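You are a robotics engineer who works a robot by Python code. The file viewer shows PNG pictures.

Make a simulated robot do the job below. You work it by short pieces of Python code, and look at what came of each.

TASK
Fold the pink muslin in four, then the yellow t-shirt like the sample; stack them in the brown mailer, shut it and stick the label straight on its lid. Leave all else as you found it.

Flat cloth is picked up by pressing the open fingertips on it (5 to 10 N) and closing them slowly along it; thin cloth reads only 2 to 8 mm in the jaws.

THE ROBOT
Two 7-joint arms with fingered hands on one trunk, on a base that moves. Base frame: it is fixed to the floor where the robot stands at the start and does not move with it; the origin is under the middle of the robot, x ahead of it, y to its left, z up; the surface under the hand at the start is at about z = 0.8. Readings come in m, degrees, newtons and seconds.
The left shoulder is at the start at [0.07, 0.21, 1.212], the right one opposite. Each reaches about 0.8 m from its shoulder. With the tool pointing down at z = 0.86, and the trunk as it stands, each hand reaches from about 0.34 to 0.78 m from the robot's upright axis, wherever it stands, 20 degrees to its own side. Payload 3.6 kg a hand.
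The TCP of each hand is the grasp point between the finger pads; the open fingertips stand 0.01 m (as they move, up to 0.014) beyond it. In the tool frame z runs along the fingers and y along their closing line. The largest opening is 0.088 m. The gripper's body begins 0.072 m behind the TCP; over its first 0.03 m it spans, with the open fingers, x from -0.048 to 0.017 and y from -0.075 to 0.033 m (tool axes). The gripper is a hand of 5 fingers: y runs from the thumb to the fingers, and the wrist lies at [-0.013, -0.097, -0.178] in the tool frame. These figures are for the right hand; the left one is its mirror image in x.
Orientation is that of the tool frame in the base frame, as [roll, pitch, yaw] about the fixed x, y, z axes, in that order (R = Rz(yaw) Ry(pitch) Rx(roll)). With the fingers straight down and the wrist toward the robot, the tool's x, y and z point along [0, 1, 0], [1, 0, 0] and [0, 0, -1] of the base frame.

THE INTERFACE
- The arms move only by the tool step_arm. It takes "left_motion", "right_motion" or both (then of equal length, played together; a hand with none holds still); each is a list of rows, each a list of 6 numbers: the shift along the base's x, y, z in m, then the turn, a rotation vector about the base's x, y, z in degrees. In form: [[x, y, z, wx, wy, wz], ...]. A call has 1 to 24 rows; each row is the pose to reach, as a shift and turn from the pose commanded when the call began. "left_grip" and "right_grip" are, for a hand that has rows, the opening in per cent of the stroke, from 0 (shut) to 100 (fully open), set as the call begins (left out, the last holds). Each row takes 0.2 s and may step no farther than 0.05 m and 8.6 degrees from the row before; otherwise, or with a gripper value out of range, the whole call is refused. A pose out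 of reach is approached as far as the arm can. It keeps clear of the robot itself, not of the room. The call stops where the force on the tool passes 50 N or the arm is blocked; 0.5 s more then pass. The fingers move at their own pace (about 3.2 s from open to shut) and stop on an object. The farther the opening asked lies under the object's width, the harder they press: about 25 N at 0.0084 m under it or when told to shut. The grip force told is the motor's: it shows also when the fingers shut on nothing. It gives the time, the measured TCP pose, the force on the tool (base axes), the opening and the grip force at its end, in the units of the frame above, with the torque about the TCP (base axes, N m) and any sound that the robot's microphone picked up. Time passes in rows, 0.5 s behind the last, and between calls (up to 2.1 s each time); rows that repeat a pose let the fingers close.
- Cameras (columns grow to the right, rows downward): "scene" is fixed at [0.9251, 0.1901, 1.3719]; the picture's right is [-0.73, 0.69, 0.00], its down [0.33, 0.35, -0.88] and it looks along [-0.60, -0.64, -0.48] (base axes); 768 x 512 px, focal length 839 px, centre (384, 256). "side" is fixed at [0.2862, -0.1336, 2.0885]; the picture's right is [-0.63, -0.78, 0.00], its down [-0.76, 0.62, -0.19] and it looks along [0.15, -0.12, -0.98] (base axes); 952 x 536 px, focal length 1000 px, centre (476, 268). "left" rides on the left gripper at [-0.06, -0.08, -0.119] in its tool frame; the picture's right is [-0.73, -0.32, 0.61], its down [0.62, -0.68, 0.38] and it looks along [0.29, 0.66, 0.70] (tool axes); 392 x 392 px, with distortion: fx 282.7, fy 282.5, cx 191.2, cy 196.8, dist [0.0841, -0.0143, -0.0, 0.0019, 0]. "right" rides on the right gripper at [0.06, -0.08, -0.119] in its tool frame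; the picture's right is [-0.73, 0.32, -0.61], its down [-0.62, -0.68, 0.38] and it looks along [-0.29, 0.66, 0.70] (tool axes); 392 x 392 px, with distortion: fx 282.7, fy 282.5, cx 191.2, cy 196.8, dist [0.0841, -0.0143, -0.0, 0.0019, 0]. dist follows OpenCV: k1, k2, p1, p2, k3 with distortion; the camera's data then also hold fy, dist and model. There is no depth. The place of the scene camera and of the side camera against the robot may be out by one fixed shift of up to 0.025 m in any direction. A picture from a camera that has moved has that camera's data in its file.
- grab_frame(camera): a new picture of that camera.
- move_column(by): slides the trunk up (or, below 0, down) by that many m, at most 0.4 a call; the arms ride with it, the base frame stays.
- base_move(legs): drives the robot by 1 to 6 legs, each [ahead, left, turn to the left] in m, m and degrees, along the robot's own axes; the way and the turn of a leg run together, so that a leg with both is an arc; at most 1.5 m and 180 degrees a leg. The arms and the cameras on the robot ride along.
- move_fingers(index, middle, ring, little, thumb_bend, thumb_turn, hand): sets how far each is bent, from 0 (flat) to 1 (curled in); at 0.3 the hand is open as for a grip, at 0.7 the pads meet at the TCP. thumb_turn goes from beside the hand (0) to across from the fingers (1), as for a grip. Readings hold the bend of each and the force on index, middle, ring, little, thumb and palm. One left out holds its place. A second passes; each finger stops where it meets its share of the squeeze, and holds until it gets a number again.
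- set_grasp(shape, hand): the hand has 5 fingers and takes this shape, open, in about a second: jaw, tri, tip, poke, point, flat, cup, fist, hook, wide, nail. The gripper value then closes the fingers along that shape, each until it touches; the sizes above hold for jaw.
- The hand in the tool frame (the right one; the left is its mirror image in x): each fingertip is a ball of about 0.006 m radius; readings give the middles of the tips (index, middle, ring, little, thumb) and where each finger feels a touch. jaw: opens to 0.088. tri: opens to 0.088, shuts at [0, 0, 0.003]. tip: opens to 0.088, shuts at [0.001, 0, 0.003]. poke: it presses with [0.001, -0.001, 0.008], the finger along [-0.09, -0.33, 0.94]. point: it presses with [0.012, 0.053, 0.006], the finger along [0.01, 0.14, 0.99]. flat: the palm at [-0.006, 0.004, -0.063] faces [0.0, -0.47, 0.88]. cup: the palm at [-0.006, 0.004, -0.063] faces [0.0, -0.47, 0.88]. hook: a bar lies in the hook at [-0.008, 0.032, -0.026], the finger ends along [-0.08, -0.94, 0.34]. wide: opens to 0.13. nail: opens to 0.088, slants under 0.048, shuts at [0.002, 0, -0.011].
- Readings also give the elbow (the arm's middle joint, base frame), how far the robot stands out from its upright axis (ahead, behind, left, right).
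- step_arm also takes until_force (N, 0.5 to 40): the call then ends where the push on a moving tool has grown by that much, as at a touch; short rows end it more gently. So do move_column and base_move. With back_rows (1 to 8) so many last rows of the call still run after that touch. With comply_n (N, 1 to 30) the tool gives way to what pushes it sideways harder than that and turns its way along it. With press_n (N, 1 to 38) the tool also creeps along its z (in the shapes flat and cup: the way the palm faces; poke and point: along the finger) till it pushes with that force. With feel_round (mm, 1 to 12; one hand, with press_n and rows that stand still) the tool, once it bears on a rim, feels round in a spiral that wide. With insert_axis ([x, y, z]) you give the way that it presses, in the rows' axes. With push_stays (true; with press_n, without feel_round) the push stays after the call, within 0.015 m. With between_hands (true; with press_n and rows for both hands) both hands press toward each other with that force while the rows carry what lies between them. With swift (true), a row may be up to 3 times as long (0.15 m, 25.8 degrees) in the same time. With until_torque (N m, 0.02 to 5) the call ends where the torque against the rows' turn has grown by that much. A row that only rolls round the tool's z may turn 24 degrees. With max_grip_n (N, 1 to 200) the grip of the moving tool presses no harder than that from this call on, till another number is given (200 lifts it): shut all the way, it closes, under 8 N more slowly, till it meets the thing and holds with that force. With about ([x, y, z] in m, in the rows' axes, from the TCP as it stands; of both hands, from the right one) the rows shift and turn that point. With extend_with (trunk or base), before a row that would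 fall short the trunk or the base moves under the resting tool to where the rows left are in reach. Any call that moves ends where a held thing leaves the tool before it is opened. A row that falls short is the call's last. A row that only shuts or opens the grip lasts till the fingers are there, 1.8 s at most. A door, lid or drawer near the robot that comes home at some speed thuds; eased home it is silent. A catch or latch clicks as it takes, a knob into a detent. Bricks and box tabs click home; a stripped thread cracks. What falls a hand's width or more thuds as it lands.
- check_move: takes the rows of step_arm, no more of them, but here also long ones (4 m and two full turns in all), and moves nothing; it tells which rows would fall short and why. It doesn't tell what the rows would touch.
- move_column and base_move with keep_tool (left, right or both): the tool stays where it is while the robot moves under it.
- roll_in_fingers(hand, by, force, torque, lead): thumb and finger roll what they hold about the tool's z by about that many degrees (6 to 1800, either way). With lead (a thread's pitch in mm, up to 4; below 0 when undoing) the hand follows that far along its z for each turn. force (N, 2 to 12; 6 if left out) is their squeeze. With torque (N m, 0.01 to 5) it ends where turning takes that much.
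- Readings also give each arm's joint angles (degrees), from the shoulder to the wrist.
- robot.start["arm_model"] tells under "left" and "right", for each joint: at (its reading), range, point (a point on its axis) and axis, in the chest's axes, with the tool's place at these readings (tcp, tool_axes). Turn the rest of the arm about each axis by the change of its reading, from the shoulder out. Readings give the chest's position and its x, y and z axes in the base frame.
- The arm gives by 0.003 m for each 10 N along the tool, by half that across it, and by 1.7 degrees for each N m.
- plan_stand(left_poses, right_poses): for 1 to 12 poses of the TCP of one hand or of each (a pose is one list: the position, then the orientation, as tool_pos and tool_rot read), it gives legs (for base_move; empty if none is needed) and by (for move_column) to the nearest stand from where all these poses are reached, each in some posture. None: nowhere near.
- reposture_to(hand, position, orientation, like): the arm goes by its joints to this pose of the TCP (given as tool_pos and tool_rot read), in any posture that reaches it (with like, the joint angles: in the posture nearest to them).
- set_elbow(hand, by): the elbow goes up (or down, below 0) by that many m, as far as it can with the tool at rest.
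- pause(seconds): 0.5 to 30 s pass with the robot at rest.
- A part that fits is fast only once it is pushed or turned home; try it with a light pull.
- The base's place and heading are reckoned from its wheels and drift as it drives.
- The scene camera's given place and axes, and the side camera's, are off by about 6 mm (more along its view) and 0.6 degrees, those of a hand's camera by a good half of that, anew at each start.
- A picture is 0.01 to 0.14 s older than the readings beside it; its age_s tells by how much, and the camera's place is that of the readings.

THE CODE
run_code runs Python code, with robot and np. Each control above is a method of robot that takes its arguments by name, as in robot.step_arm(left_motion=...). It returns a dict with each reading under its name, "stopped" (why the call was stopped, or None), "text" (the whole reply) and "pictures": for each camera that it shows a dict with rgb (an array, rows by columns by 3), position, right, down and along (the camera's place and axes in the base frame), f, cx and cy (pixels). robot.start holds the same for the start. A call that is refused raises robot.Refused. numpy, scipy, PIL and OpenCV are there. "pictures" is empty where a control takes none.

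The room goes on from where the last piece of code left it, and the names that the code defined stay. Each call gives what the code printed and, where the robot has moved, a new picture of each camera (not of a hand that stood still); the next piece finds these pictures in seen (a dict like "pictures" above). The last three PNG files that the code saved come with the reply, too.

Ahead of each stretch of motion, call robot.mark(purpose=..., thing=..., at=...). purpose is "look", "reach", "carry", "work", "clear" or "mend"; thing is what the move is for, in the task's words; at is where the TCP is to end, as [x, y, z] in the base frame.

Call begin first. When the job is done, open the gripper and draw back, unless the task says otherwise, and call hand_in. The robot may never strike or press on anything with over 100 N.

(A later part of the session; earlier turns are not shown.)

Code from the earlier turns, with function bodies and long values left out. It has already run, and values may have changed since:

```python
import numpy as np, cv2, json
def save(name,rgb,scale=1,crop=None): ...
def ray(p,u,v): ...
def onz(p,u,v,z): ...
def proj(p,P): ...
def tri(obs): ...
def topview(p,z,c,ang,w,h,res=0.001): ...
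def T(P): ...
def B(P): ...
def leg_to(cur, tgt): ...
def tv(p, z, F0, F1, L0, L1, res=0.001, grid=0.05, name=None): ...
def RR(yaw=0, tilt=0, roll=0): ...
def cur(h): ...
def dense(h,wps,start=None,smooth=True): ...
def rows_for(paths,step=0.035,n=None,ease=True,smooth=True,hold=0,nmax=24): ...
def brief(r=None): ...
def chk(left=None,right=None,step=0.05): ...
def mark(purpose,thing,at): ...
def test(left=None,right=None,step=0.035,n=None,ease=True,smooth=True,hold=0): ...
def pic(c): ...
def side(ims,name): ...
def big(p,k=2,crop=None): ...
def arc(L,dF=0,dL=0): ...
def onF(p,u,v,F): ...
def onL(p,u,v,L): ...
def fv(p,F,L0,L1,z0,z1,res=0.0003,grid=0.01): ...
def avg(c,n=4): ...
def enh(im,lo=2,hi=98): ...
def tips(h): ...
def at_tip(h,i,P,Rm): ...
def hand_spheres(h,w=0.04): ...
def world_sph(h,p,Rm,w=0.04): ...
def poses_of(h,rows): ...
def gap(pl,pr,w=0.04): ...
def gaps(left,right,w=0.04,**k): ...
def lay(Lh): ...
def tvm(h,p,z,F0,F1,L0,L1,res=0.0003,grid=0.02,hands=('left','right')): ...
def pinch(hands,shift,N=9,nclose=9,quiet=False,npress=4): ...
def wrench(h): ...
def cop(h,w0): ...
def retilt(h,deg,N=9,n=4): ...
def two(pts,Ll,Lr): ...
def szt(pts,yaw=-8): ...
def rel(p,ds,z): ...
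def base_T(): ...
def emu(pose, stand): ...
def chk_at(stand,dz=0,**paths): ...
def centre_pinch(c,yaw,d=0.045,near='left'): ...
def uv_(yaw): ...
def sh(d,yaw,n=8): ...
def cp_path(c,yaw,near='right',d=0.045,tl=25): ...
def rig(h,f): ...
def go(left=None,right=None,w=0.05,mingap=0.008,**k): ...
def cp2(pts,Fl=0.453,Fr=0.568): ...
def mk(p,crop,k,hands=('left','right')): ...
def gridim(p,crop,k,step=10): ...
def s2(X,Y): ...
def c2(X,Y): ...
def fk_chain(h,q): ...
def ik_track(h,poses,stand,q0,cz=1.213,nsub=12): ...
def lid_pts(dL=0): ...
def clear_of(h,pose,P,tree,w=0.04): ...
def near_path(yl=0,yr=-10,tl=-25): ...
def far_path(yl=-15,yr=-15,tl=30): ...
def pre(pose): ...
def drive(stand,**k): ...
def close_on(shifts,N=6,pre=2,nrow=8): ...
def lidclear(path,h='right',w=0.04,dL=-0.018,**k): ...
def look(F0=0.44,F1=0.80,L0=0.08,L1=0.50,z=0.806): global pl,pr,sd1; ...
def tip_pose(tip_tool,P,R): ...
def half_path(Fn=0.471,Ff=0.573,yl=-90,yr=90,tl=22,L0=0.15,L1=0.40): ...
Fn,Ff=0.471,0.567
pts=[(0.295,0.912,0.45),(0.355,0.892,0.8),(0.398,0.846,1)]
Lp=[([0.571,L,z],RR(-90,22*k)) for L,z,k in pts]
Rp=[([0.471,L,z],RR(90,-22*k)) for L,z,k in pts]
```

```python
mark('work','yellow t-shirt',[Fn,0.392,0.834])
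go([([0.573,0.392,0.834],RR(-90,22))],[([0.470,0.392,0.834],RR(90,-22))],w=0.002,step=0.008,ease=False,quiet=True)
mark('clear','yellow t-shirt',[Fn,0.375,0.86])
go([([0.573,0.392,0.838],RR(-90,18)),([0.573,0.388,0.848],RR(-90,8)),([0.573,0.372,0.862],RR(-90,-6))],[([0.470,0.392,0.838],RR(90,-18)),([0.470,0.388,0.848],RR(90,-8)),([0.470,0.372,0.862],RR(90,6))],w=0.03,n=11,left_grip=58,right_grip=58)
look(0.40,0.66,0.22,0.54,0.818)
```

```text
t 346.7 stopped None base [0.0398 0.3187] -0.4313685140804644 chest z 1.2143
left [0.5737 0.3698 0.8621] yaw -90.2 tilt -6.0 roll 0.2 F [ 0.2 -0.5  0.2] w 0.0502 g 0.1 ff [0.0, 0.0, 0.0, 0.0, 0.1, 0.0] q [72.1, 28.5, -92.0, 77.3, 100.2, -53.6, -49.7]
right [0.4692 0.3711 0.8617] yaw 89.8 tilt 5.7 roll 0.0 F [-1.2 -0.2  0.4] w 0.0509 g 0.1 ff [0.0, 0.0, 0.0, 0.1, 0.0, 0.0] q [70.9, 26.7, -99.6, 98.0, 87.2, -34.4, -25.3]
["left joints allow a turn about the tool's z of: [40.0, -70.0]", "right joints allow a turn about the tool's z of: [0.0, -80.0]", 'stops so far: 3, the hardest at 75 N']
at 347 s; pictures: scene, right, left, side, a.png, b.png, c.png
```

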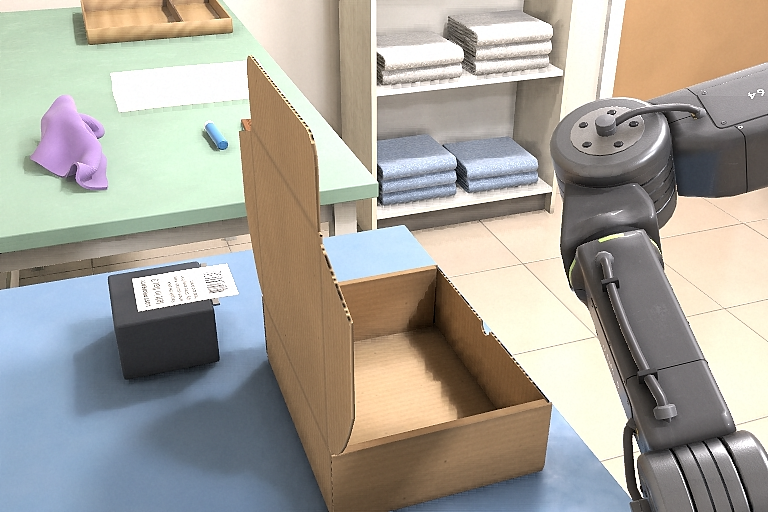

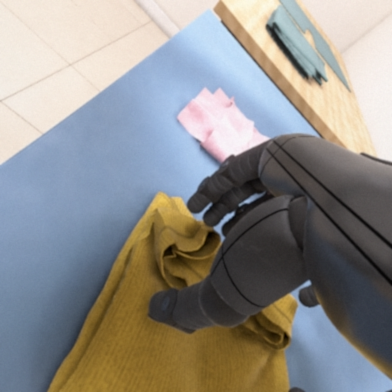

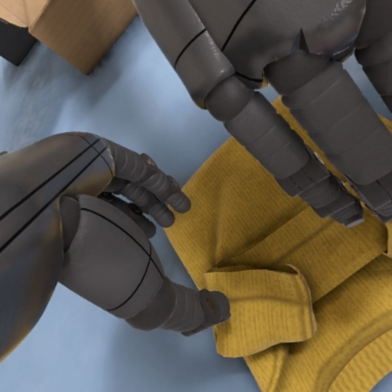

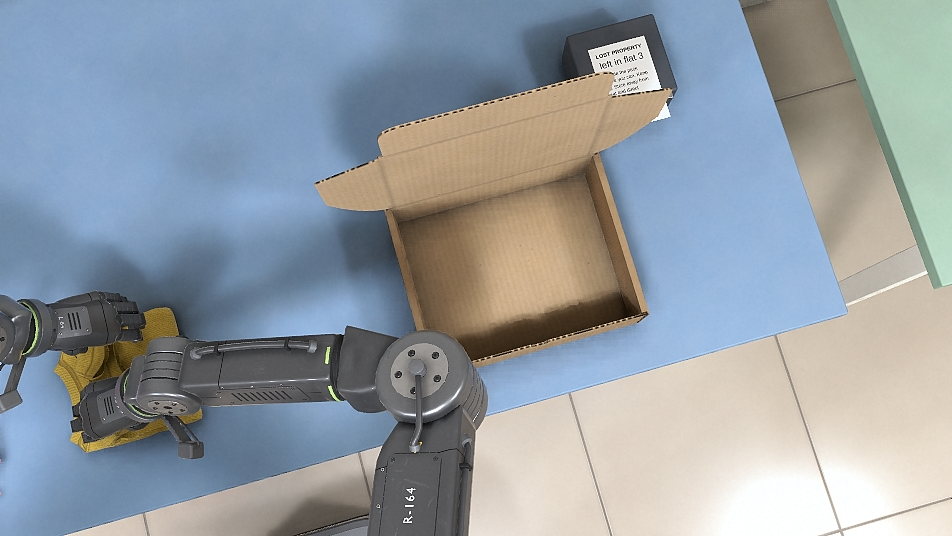

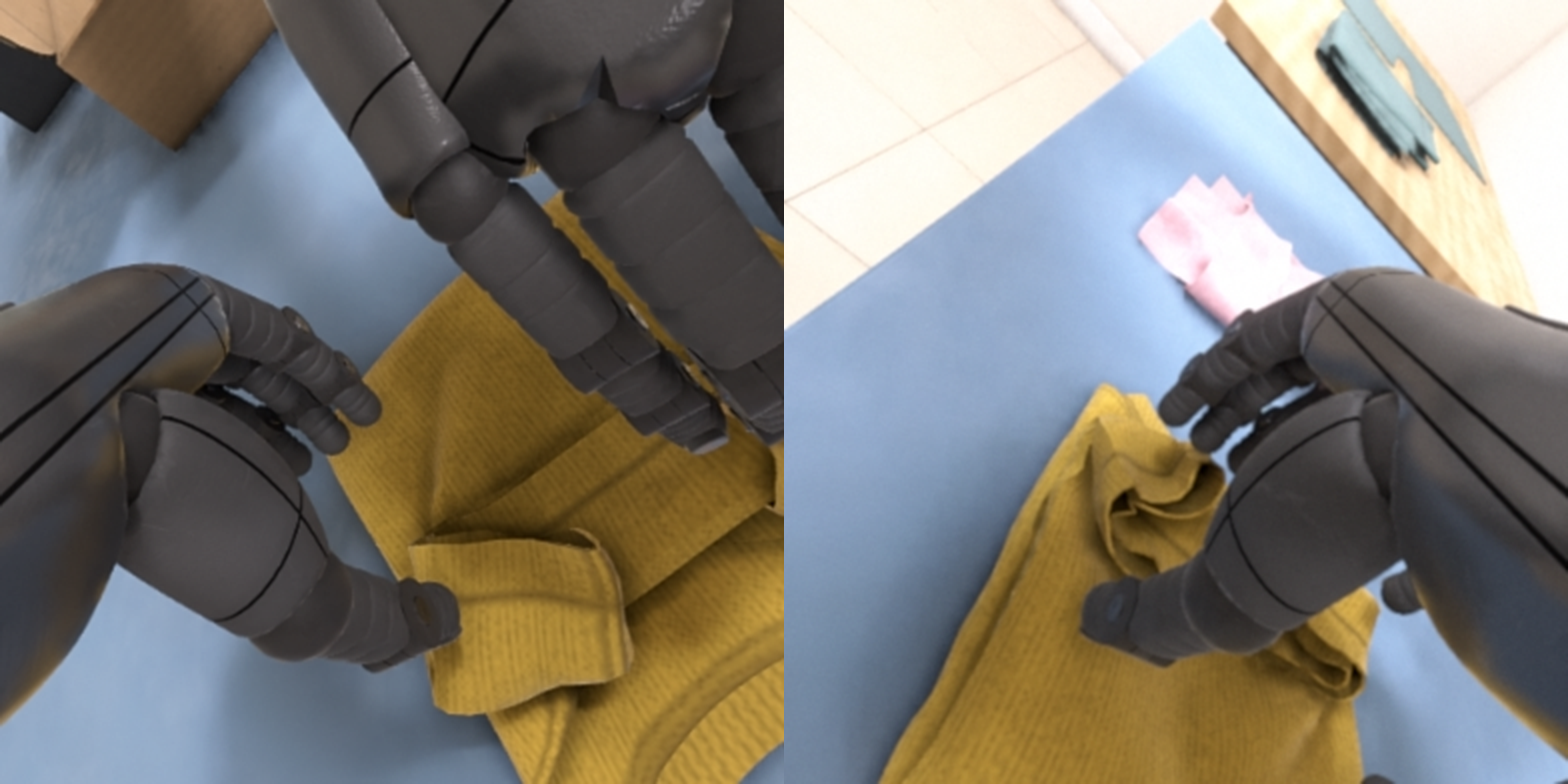

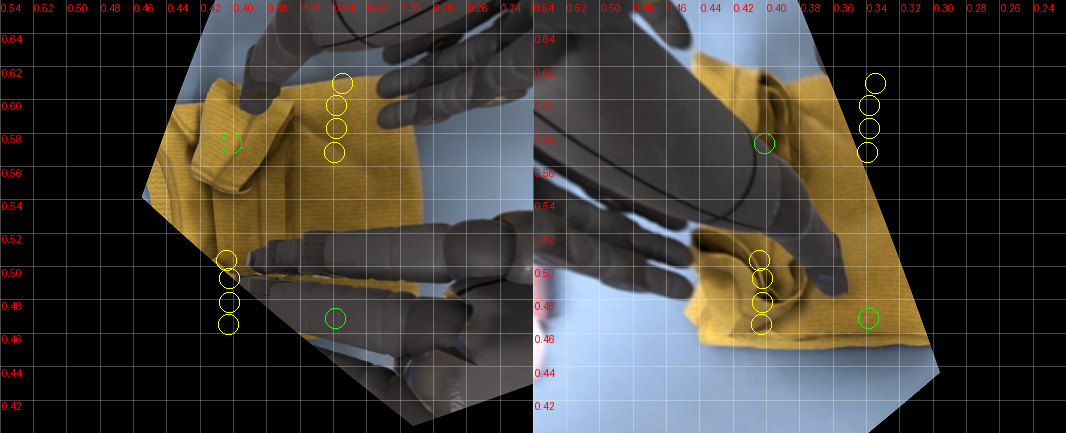

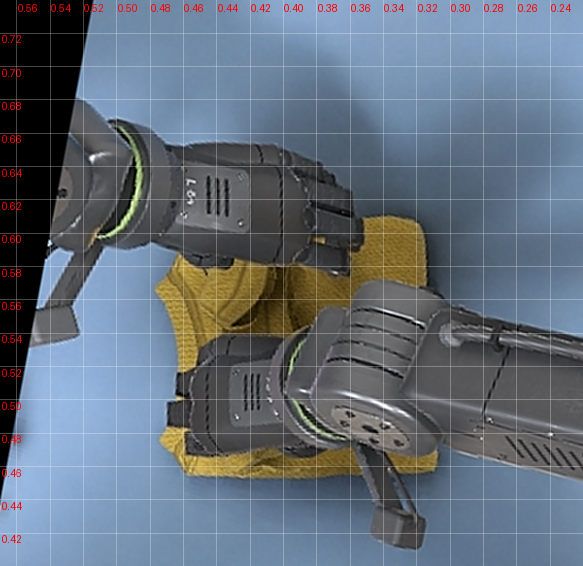

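```python
pl=avg('left',4); pr=avg('right',4)
a=gridim(pl,(150,200,392,392),4); b=gridim(pr,(100,170,342,362),4)
side([a,b],'a.png')
sd1=avg('side',4)
gridim(sd1,(30,280,230,470),5).save('c.png') if hasattr(gridim(sd1,(30,280,230,470),5),'save') else None
```

```text
at 347 s; pictures: a.png, c.png
```

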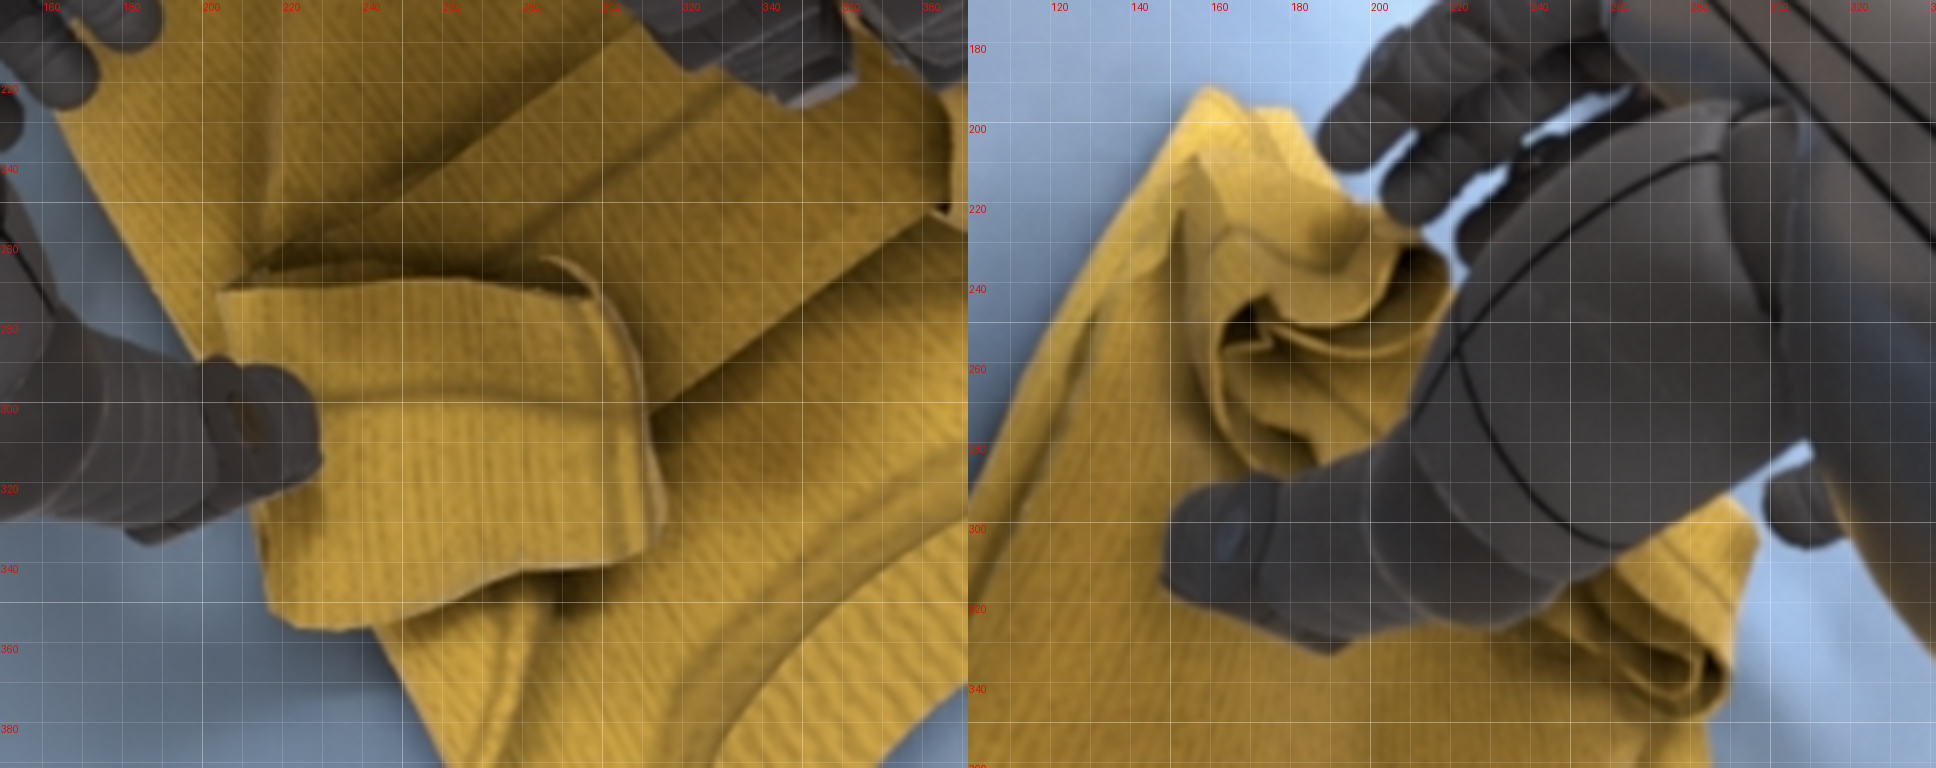

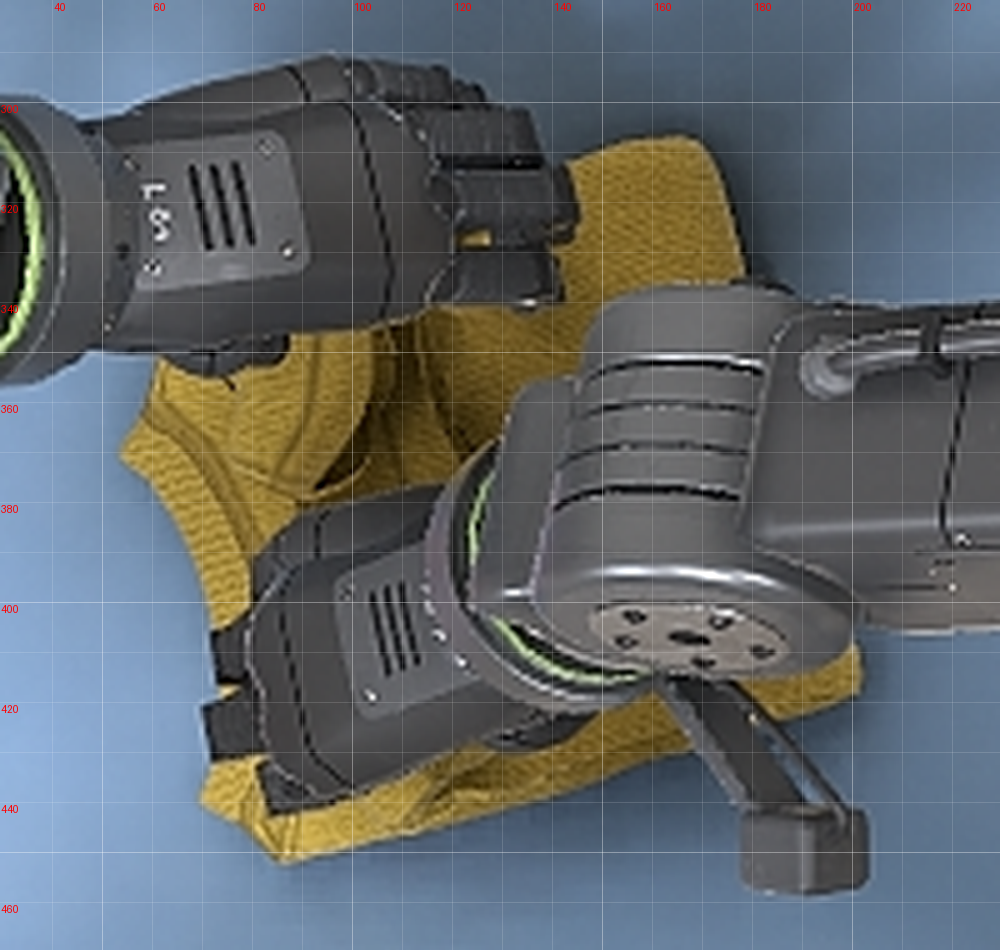

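```python
def tt(*obs):
    X,e=tri(obs); return np.round(T(X),4),np.round(e,4)
print('far flap corner',tt((pl,205,273),(pr,284,346)))
print('far flap corner b',tt((pl,205,273),(pr,280,341)))
print('far flap fold',tt((pl,220,355),(pr,297,305)))
print('inner hem corner (left,side)',tt((pl,298,273),(sd1,92,378)))
print('hem flap mid edge', [np.round(T(onz(pl,260,242,z)),3) for z in (0.82,0.825,0.83)], [np.round(T(onz(sd1,116,360,z)),3) for z in (0.82,0.825,0.83)])
print('fold mid', [np.round(T(onz(pl,345,282,z)),3) for z in (0.82,0.825,0.83)])
for z in (0.815,0.825,0.835,0.845):
    print(z,'near loop',[np.round(T(onz(pr,u,v,z))[:2],3) for u,v in [(163,260),(172,287),(175,250),(200,258),(152,222),(218,235)]])
print(tips('left')); print(tips('right'))
```

```text
far flap corner (array([0.5842, 0.3761, 0.841 ]), array([0.0026, 0.0026]))
far flap corner b (array([0.5824, 0.3773, 0.8409]), array([0.0044, 0.0044]))
far flap fold (array([0.5975, 0.4155, 0.8414]), array([0.0014, 0.0014]))
inner hem corner (left,side) (array([0.5339, 0.4114, 0.8777]), array([0.0004, 0.0004]))
hem flap mid edge [array([0.553, 0.371, 0.82 ]), array([0.552, 0.373, 0.825]), array([0.551, 0.375, 0.83 ])] [array([0.558, 0.397, 0.82 ]), array([0.557, 0.396, 0.825]), array([0.556, 0.394, 0.83 ])]
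fold mid [array([0.528, 0.413, 0.82 ]), array([0.528, 0.414, 0.825]), array([0.527, 0.414, 0.83 ])]
0.815 near loop [array([0.482, 0.391]), array([0.496, 0.378]), array([0.488, 0.404]), array([0.511, 0.413]), array([0.462, 0.412]), array([0.522, 0.447])]
0.825 near loop [array([0.477, 0.384]), array([0.49 , 0.372]), array([0.483, 0.397]), array([0.505, 0.405]), array([0.458, 0.404]), array([0.515, 0.436])]
0.835 near loop [array([0.473, 0.377]), array([0.485, 0.366]), array([0.478, 0.389]), array([0.498, 0.396]), array([0.455, 0.396]), array([0.508, 0.426])]
0.845 near loop [array([0.468, 0.37 ]), array([0.48 , 0.359]), array([0.473, 0.381]), array([0.492, 0.388]), array([0.452, 0.387]), array([0.501, 0.415])]
[[0.5684 0.3393 0.8553]
 [0.5829 0.3383 0.8555]
 [0.597  0.3382 0.8589]
 [0.6098 0.3345 0.8692]
 [0.5737 0.4014 0.8636]]
[[0.4653 0.4028 0.862 ]
 [0.4785 0.4024 0.8611]
 [0.4927 0.4022 0.864 ]
 [0.5036 0.4038 0.876 ]
 [0.4689 0.339  0.8555]]
at 347 s; pictures: none, as the robot has not moved
```

```python
wid=0.062
thR=np.array([0,-(wid/2+0.006),0.002]); fiL=np.array([0.009,wid/2+0.006,0.003])
RRr=RR(90,24); RRl=RR(-90,-24)
sw=[(0.342,0.836),(0.355,0.829),(0.385,0.830),(0.415,0.834),(0.452,0.831),(0.475,0.836)]
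Rp=[tip_pose(thR,[0.478,L,z],RRr) for L,z in sw]
Lp=[tip_pose(fiL,[0.578,L,z],RRl) for L,z in sw]
print(np.round(Rp[0][0],3),np.round(Lp[0][0],3))
print(np.round(gaps(Lp,Rp,w=wid,step=0.015),3))
r=test(Lp,Rp,0.015,None); print(r[1],r[2][:600], len(r[0]['left_motion']))
print(lidclear(Rp))
```

```text
[0.478 0.375 0.853] [0.569 0.375 0.854]
[0.038 0.036 0.034 0.032 0.03  0.028 0.027 0.026 0.026 0.026 0.026 0.026
 0.026 0.026 0.026 0.026 0.026 0.026 0.026 0.026]
True ['every row is in reach'] 20
[0.155 0.1  ]
at 347 s; pictures: scene, side
```

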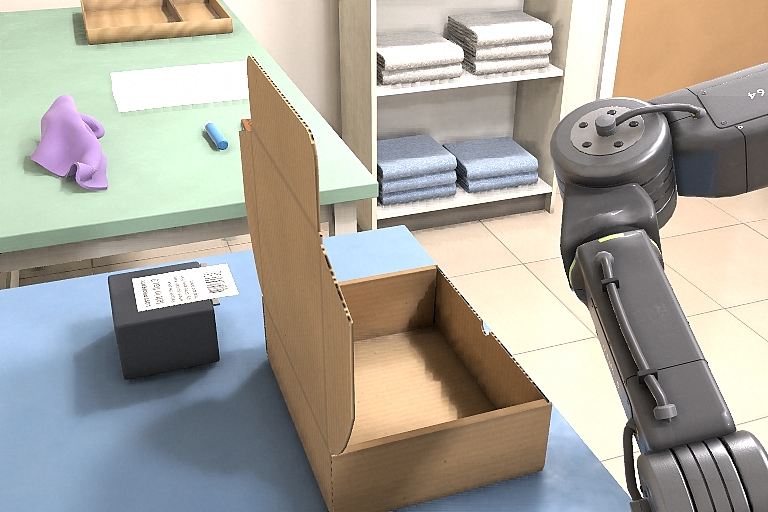

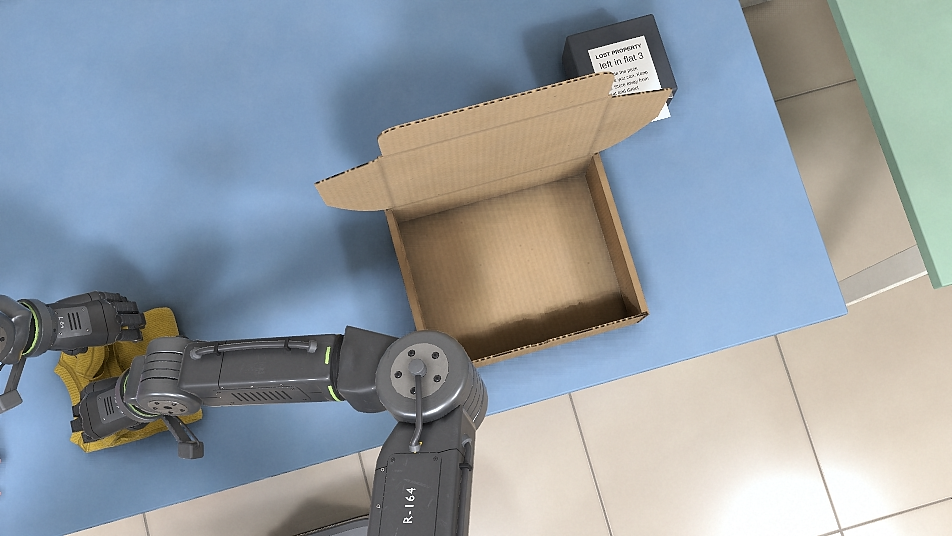

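```python
mark('work','yellow t-shirt',Rp[-1][0])
go(Lp[:2],Rp[:2],w=wid,step=0.02,left_grip=70,right_grip=70)
look(0.40,0.66,0.22,0.54,0.822)
print(tips('left')); print(tips('right'))
```

```text
t 349.0 stopped None base [0.0398 0.3187] -0.4313685140804644 chest z 1.2134
left [0.5686 0.3875 0.8462] yaw -90.1 tilt -24.1 roll -0.2 F [ 0.3 -1.5  1.3] w 0.0598 g 0.1 ff [0.0, 0.0, 0.0, 0.0, 0.1, 0.0] q [78.2, 21.8, -102.4, 75.4, 91.5, -60.7, -37.6]
right [0.4778 0.3872 0.8454] yaw 90.1 tilt 24.2 roll 0.2 F [-1.5 -0.3  1.9] w 0.0602 g 0.0 ff [0.0, 0.0, 0.1, 0.0, 0.1, 0.1] q [54.3, 28.6, -86.2, 90.1, 110.9, -29.0, -62.3]
["left joints allow a turn about the tool's z of: [40.0, -70.0]", "right joints allow a turn about the tool's z of: [10.0, -70.0]", 'stops so far: 3, the hardest at 75 N']
[[0.5633 0.3551 0.8279]
 [0.5775 0.356  0.829 ]
 [0.5919 0.3536 0.8315]
 [0.6029 0.3512 0.8408]
 [0.5682 0.424  0.8597]]
[[0.4729 0.4207 0.8573]
 [0.4871 0.4214 0.8572]
 [0.5012 0.4226 0.8601]
 [0.5128 0.4149 0.8689]
 [0.4772 0.3545 0.8277]]
at 349 s; pictures: scene, right, left, side, a.png, b.png, c.png
```

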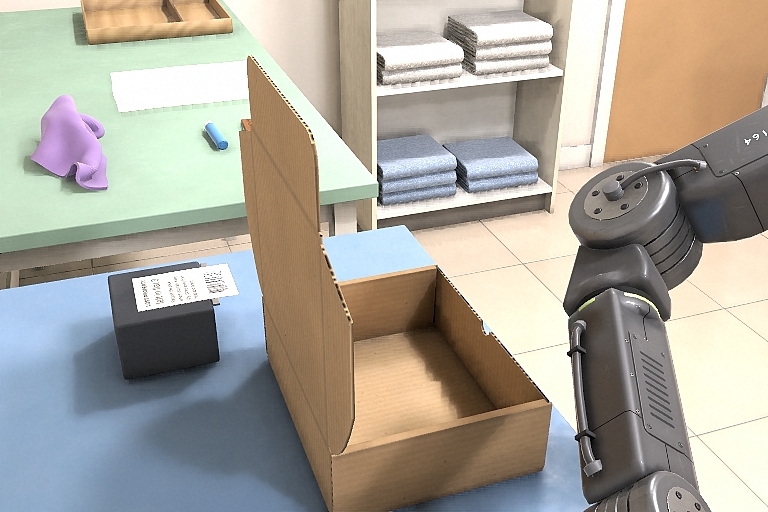

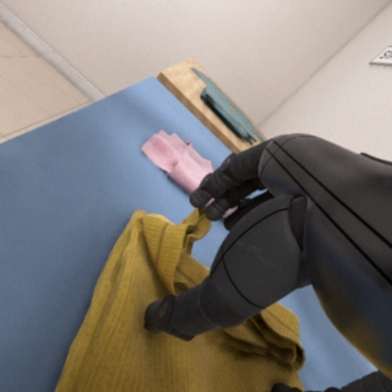

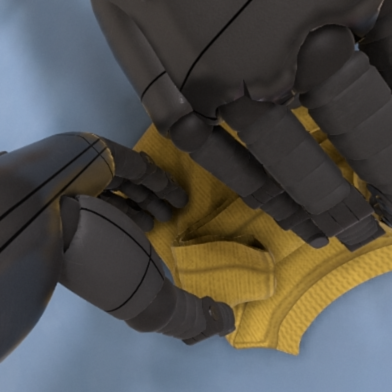

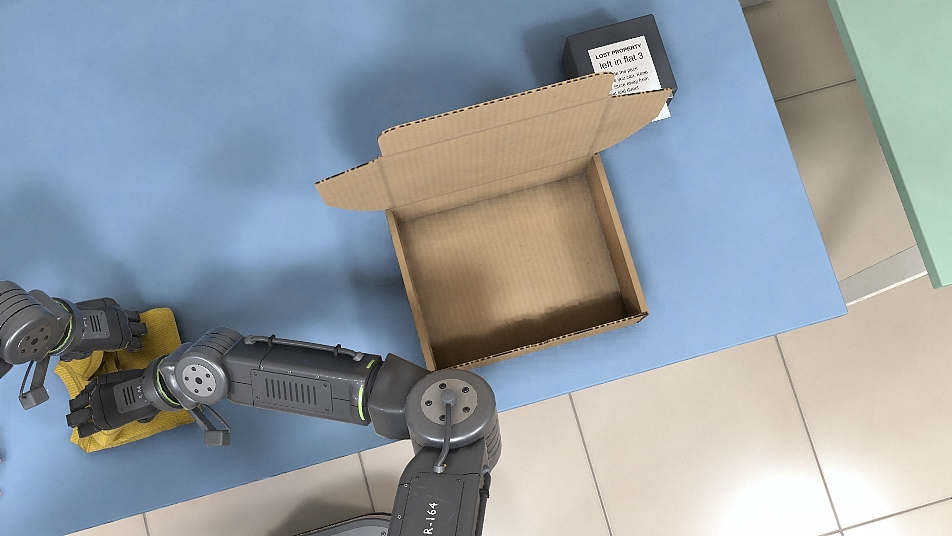

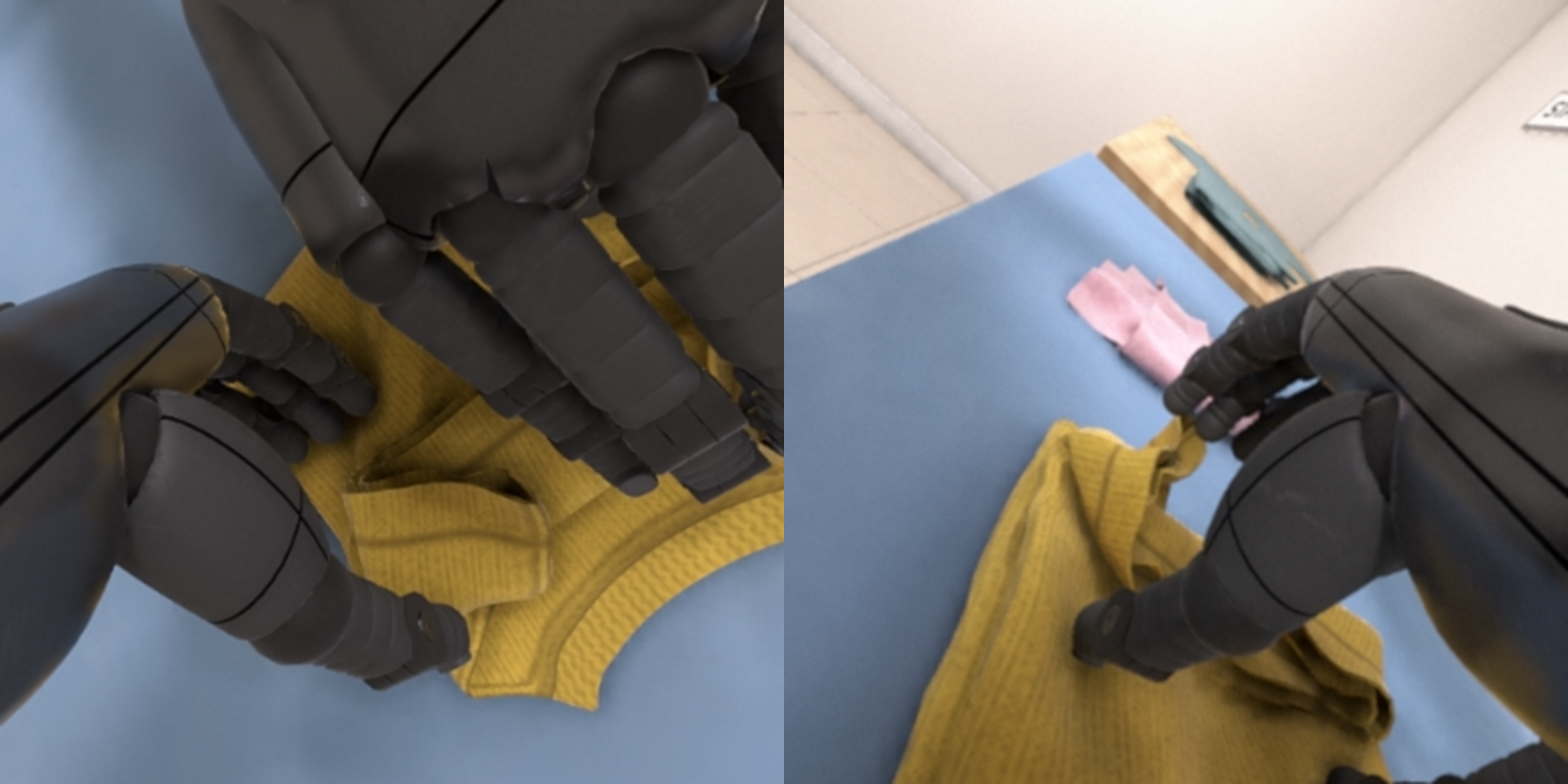

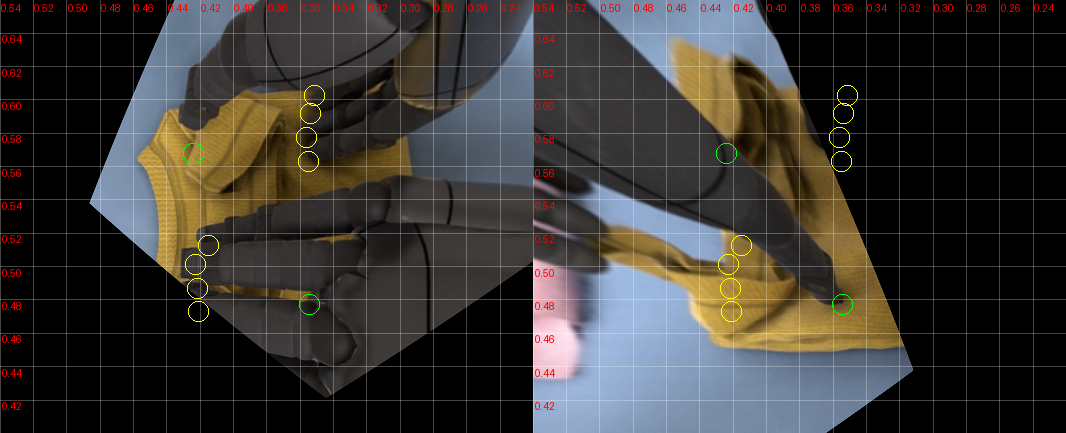

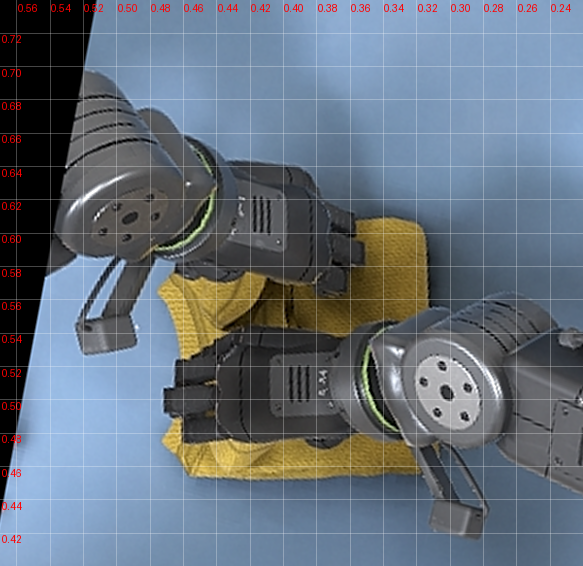

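```python
sw=[(0.368,0.8315),(0.39,0.833),(0.415,0.836),(0.452,0.834),(0.48,0.838)]
Rp=[tip_pose(thR,[0.478,L,z],RRr) for L,z in sw]
Lp=[tip_pose(fiL,[0.578,L,z],RRl) for L,z in sw]
mark('work','yellow t-shirt',Rp[-1][0])
go(Lp,Rp,w=wid,step=0.011)
look(0.40,0.66,0.26,0.58,0.822)
```

```text
t 353.3 stopped None base [0.0398 0.3187] -0.4313685140804644 chest z 1.2133
left [0.5691 0.5141 0.8557] yaw -89.7 tilt -24.1 roll -0.2 F [-0.1 -1.6  0.9] w 0.0598 g 0.0 ff [0.0, 0.0, 0.0, 0.1, 0.0, 0.0] q [78.9, 39.4, -101.3, 81.7, 94.1, -62.0, -49.5]
right [0.4787 0.5134 0.8546] yaw 90.1 tilt 24.0 roll -0.3 F [-2.1 -0.2  0.5] w 0.0602 g 0.0 ff [0.0, 0.0, 0.1, 0.0, 0.1, 0.1] q [59.1, 8.1, -91.5, 76.4, 103.5, -23.8, -49.4]
["left joints allow a turn about the tool's z of: [50.0, -70.0]", "right joints allow a turn about the tool's z of: [0.0, -70.0]", 'stops so far: 3, the hardest at 75 N']
at 353 s; pictures: scene, right, left, side, a.png, b.png, c.png
```

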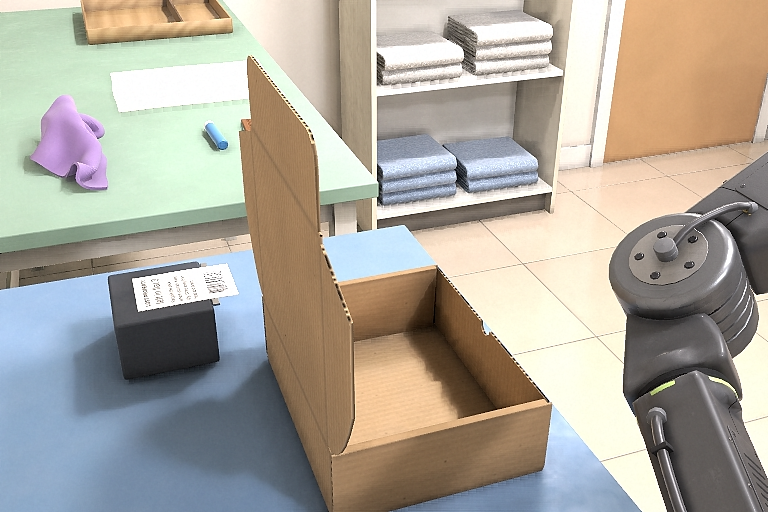

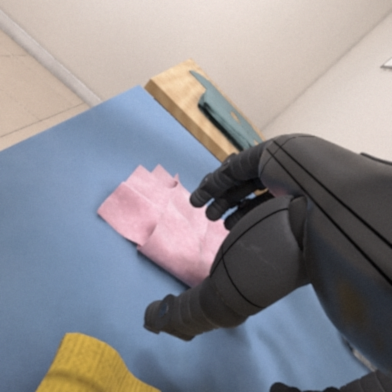

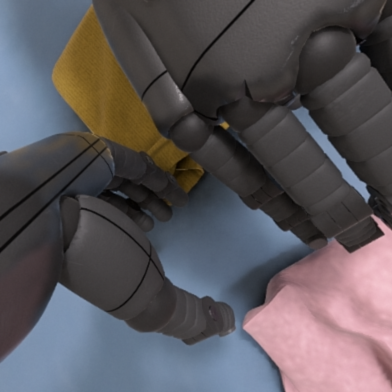

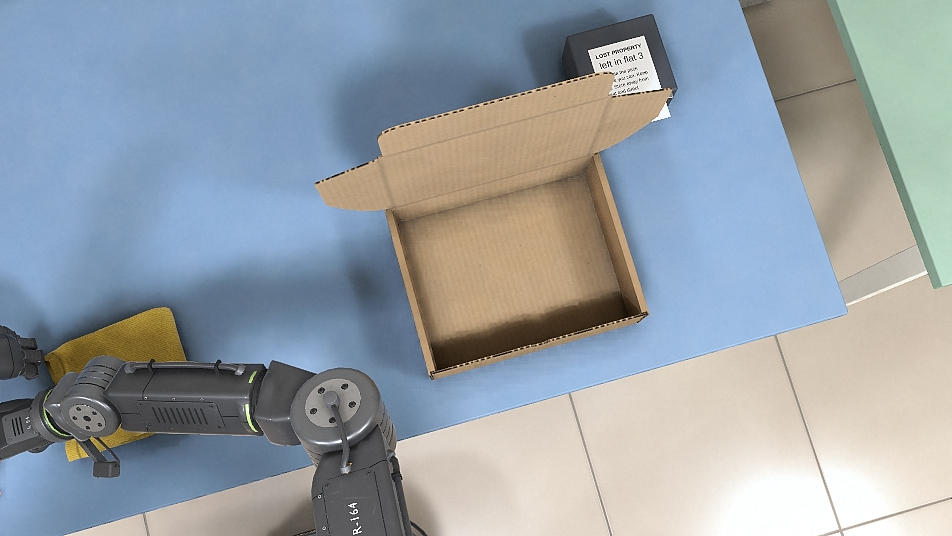

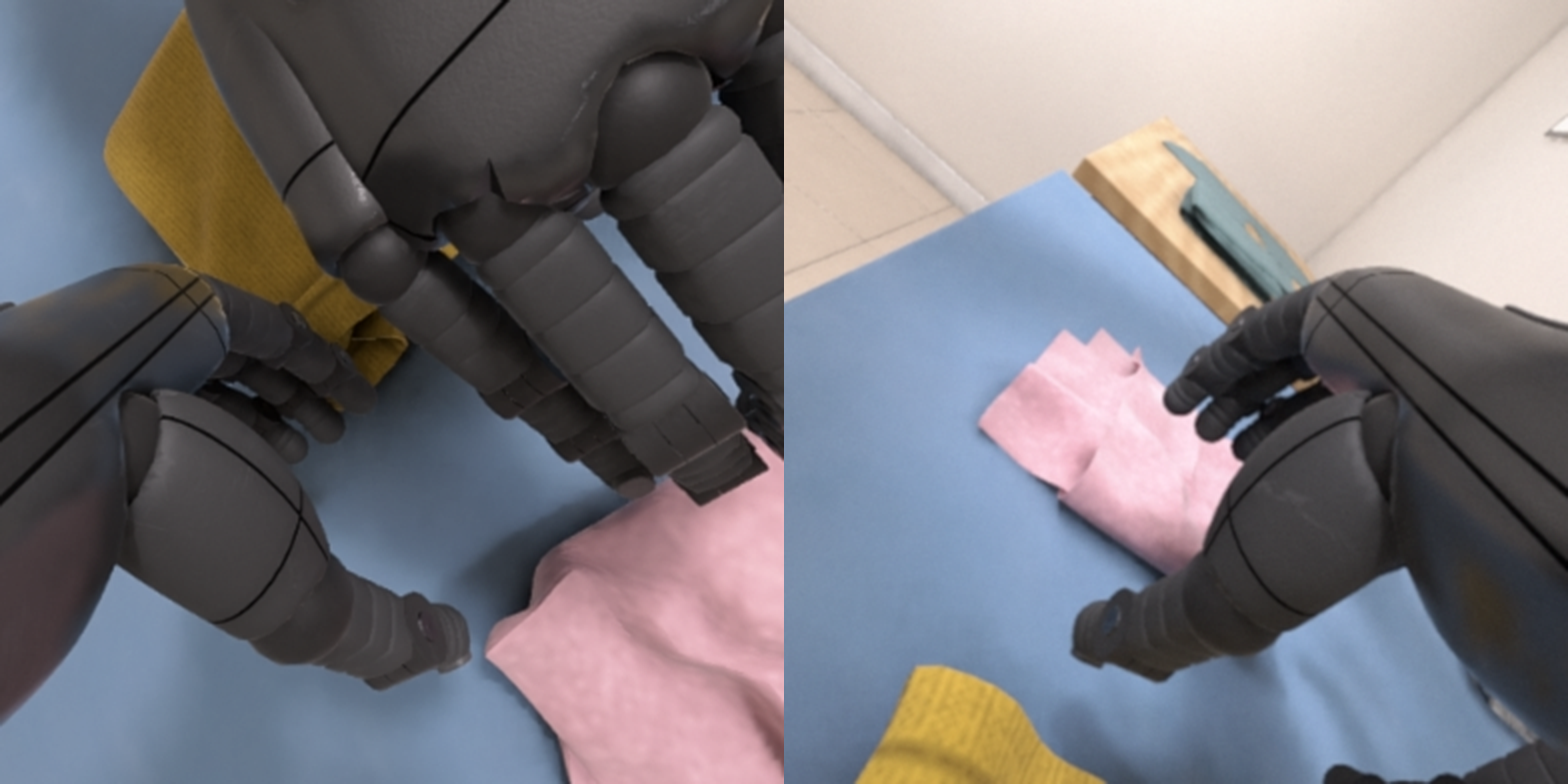

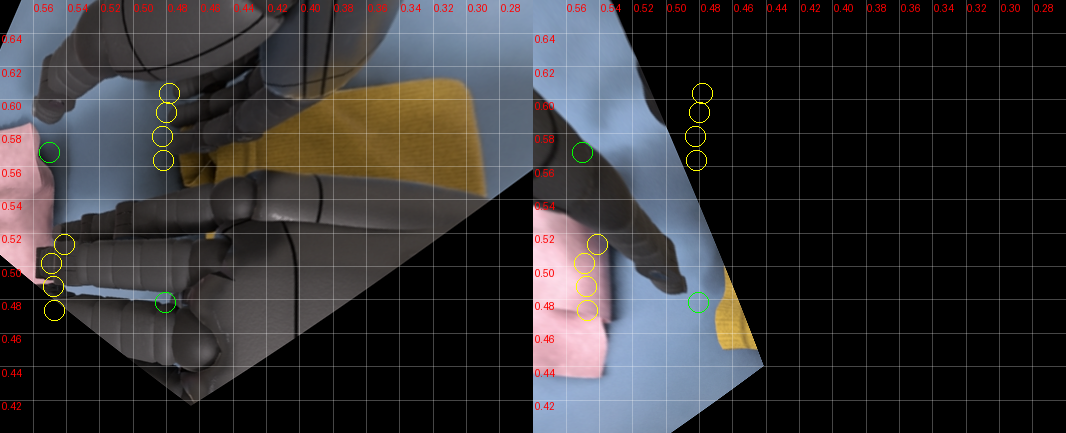

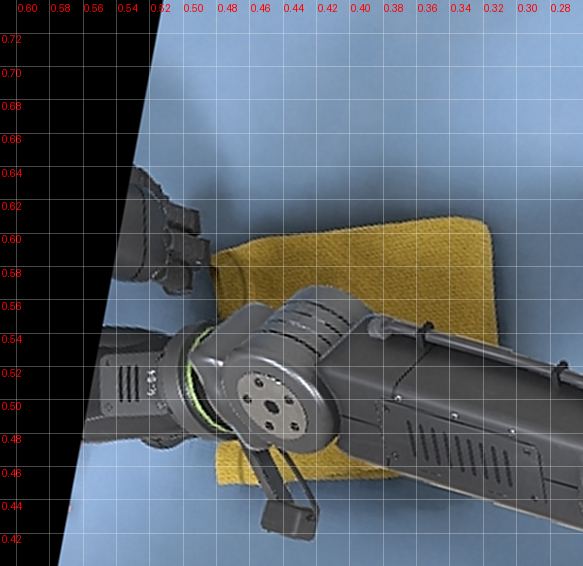

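```python
pr=avg('right',6); pl=avg('left',4)
a=enh(big(pr,6,(85,150,235,300))); b=enh(tvm('right',pr,0.812,0.40,0.64,0.50,0.76,res=0.0003))
side([a,b],'a.png')
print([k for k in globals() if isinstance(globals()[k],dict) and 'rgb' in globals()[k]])
```

```text
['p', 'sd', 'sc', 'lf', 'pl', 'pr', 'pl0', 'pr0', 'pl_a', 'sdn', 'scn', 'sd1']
at 353 s; pictures: a.png
```

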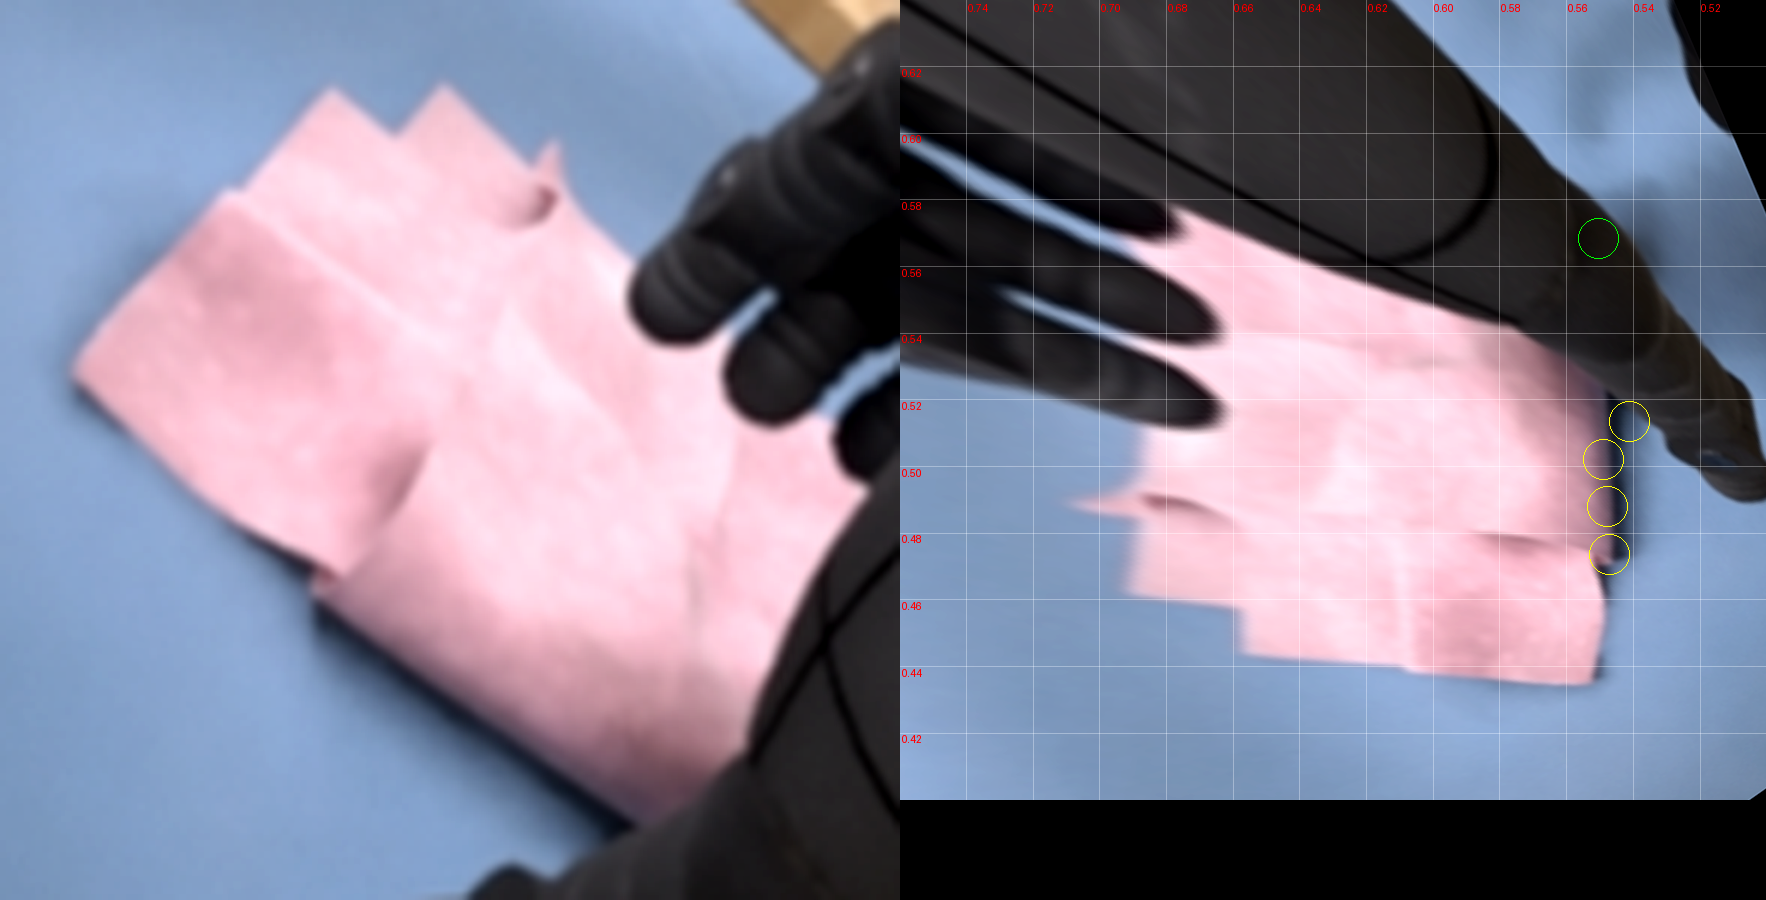

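```python
Lp=[([0.569,0.54,0.885],RR(-80,-20)),([0.55,0.61,0.905],RR(-40,-14)),([0.52,0.655,0.895],RR(0,-12))]
Rp=[([0.476,0.505,0.875],RR(90,18)),([0.47,0.48,0.895],RR(90,5)),([0.468,0.465,0.90],RR(90,-8))]
print(np.round(gaps(Lp,Rp,w=0.06),3))
mark('reach','pink muslin',Lp[-1][0])
go(Lp,Rp,w=0.06,left_grip=50,right_grip=60)
pl=avg('left',5); pr=avg('right',5); sd1=avg('side',2)
side([enh(big(pl,2.4)),enh(big(pr,2.4))],'a.png') if False else side([big(pl,2),big(pr,2)],'a.png')
side([enh(tvm('left',pl,0.812,0.41,0.63,0.52,0.74,res=0.0003)),enh(tvm('right',pr,0.812,0.41,0.63,0.52,0.74,res=0.0003))],'b.png')
```

```text
[0.026 0.026 0.03  0.035 0.041 0.045 0.051 0.058 0.065 0.073 0.081 0.089
 0.096 0.101 0.099 0.097 0.095 0.094 0.093]
t 357.6 stopped None base [0.0398 0.3187] -0.4313685140804644 chest z 1.2136
left [0.5198 0.6543 0.8947] yaw 0.1 tilt -12.0 roll 0.0 F [ 0.7 -1.3  0.1] w 0.0442 g 0.0 ff [0.0, 0.0, 0.1, 0.0, 0.0, 0.0] q [79.9, 73.4, -101.1, 109.8, 60.3, -53.0, 47.8]
right [0.4679 0.4648 0.9008] yaw 89.8 tilt -8.2 roll -0.1 F [-1.  -1.3  0.1] w 0.0528 g 0.0 ff [0.1, 0.0, 0.0, 0.1, 0.0, 0.0] q [86.7, 2.3, -108.5, 85.5, 92.0, -42.5, -8.2]
["left joints allow a turn about the tool's z of: [100.0, -90.0]", "right joints allow a turn about the tool's z of: [100.0, -60.0]", 'stops so far: 3, the hardest at 75 N']
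at 358 s; pictures: scene, right, left, side, a.png, b.png
```

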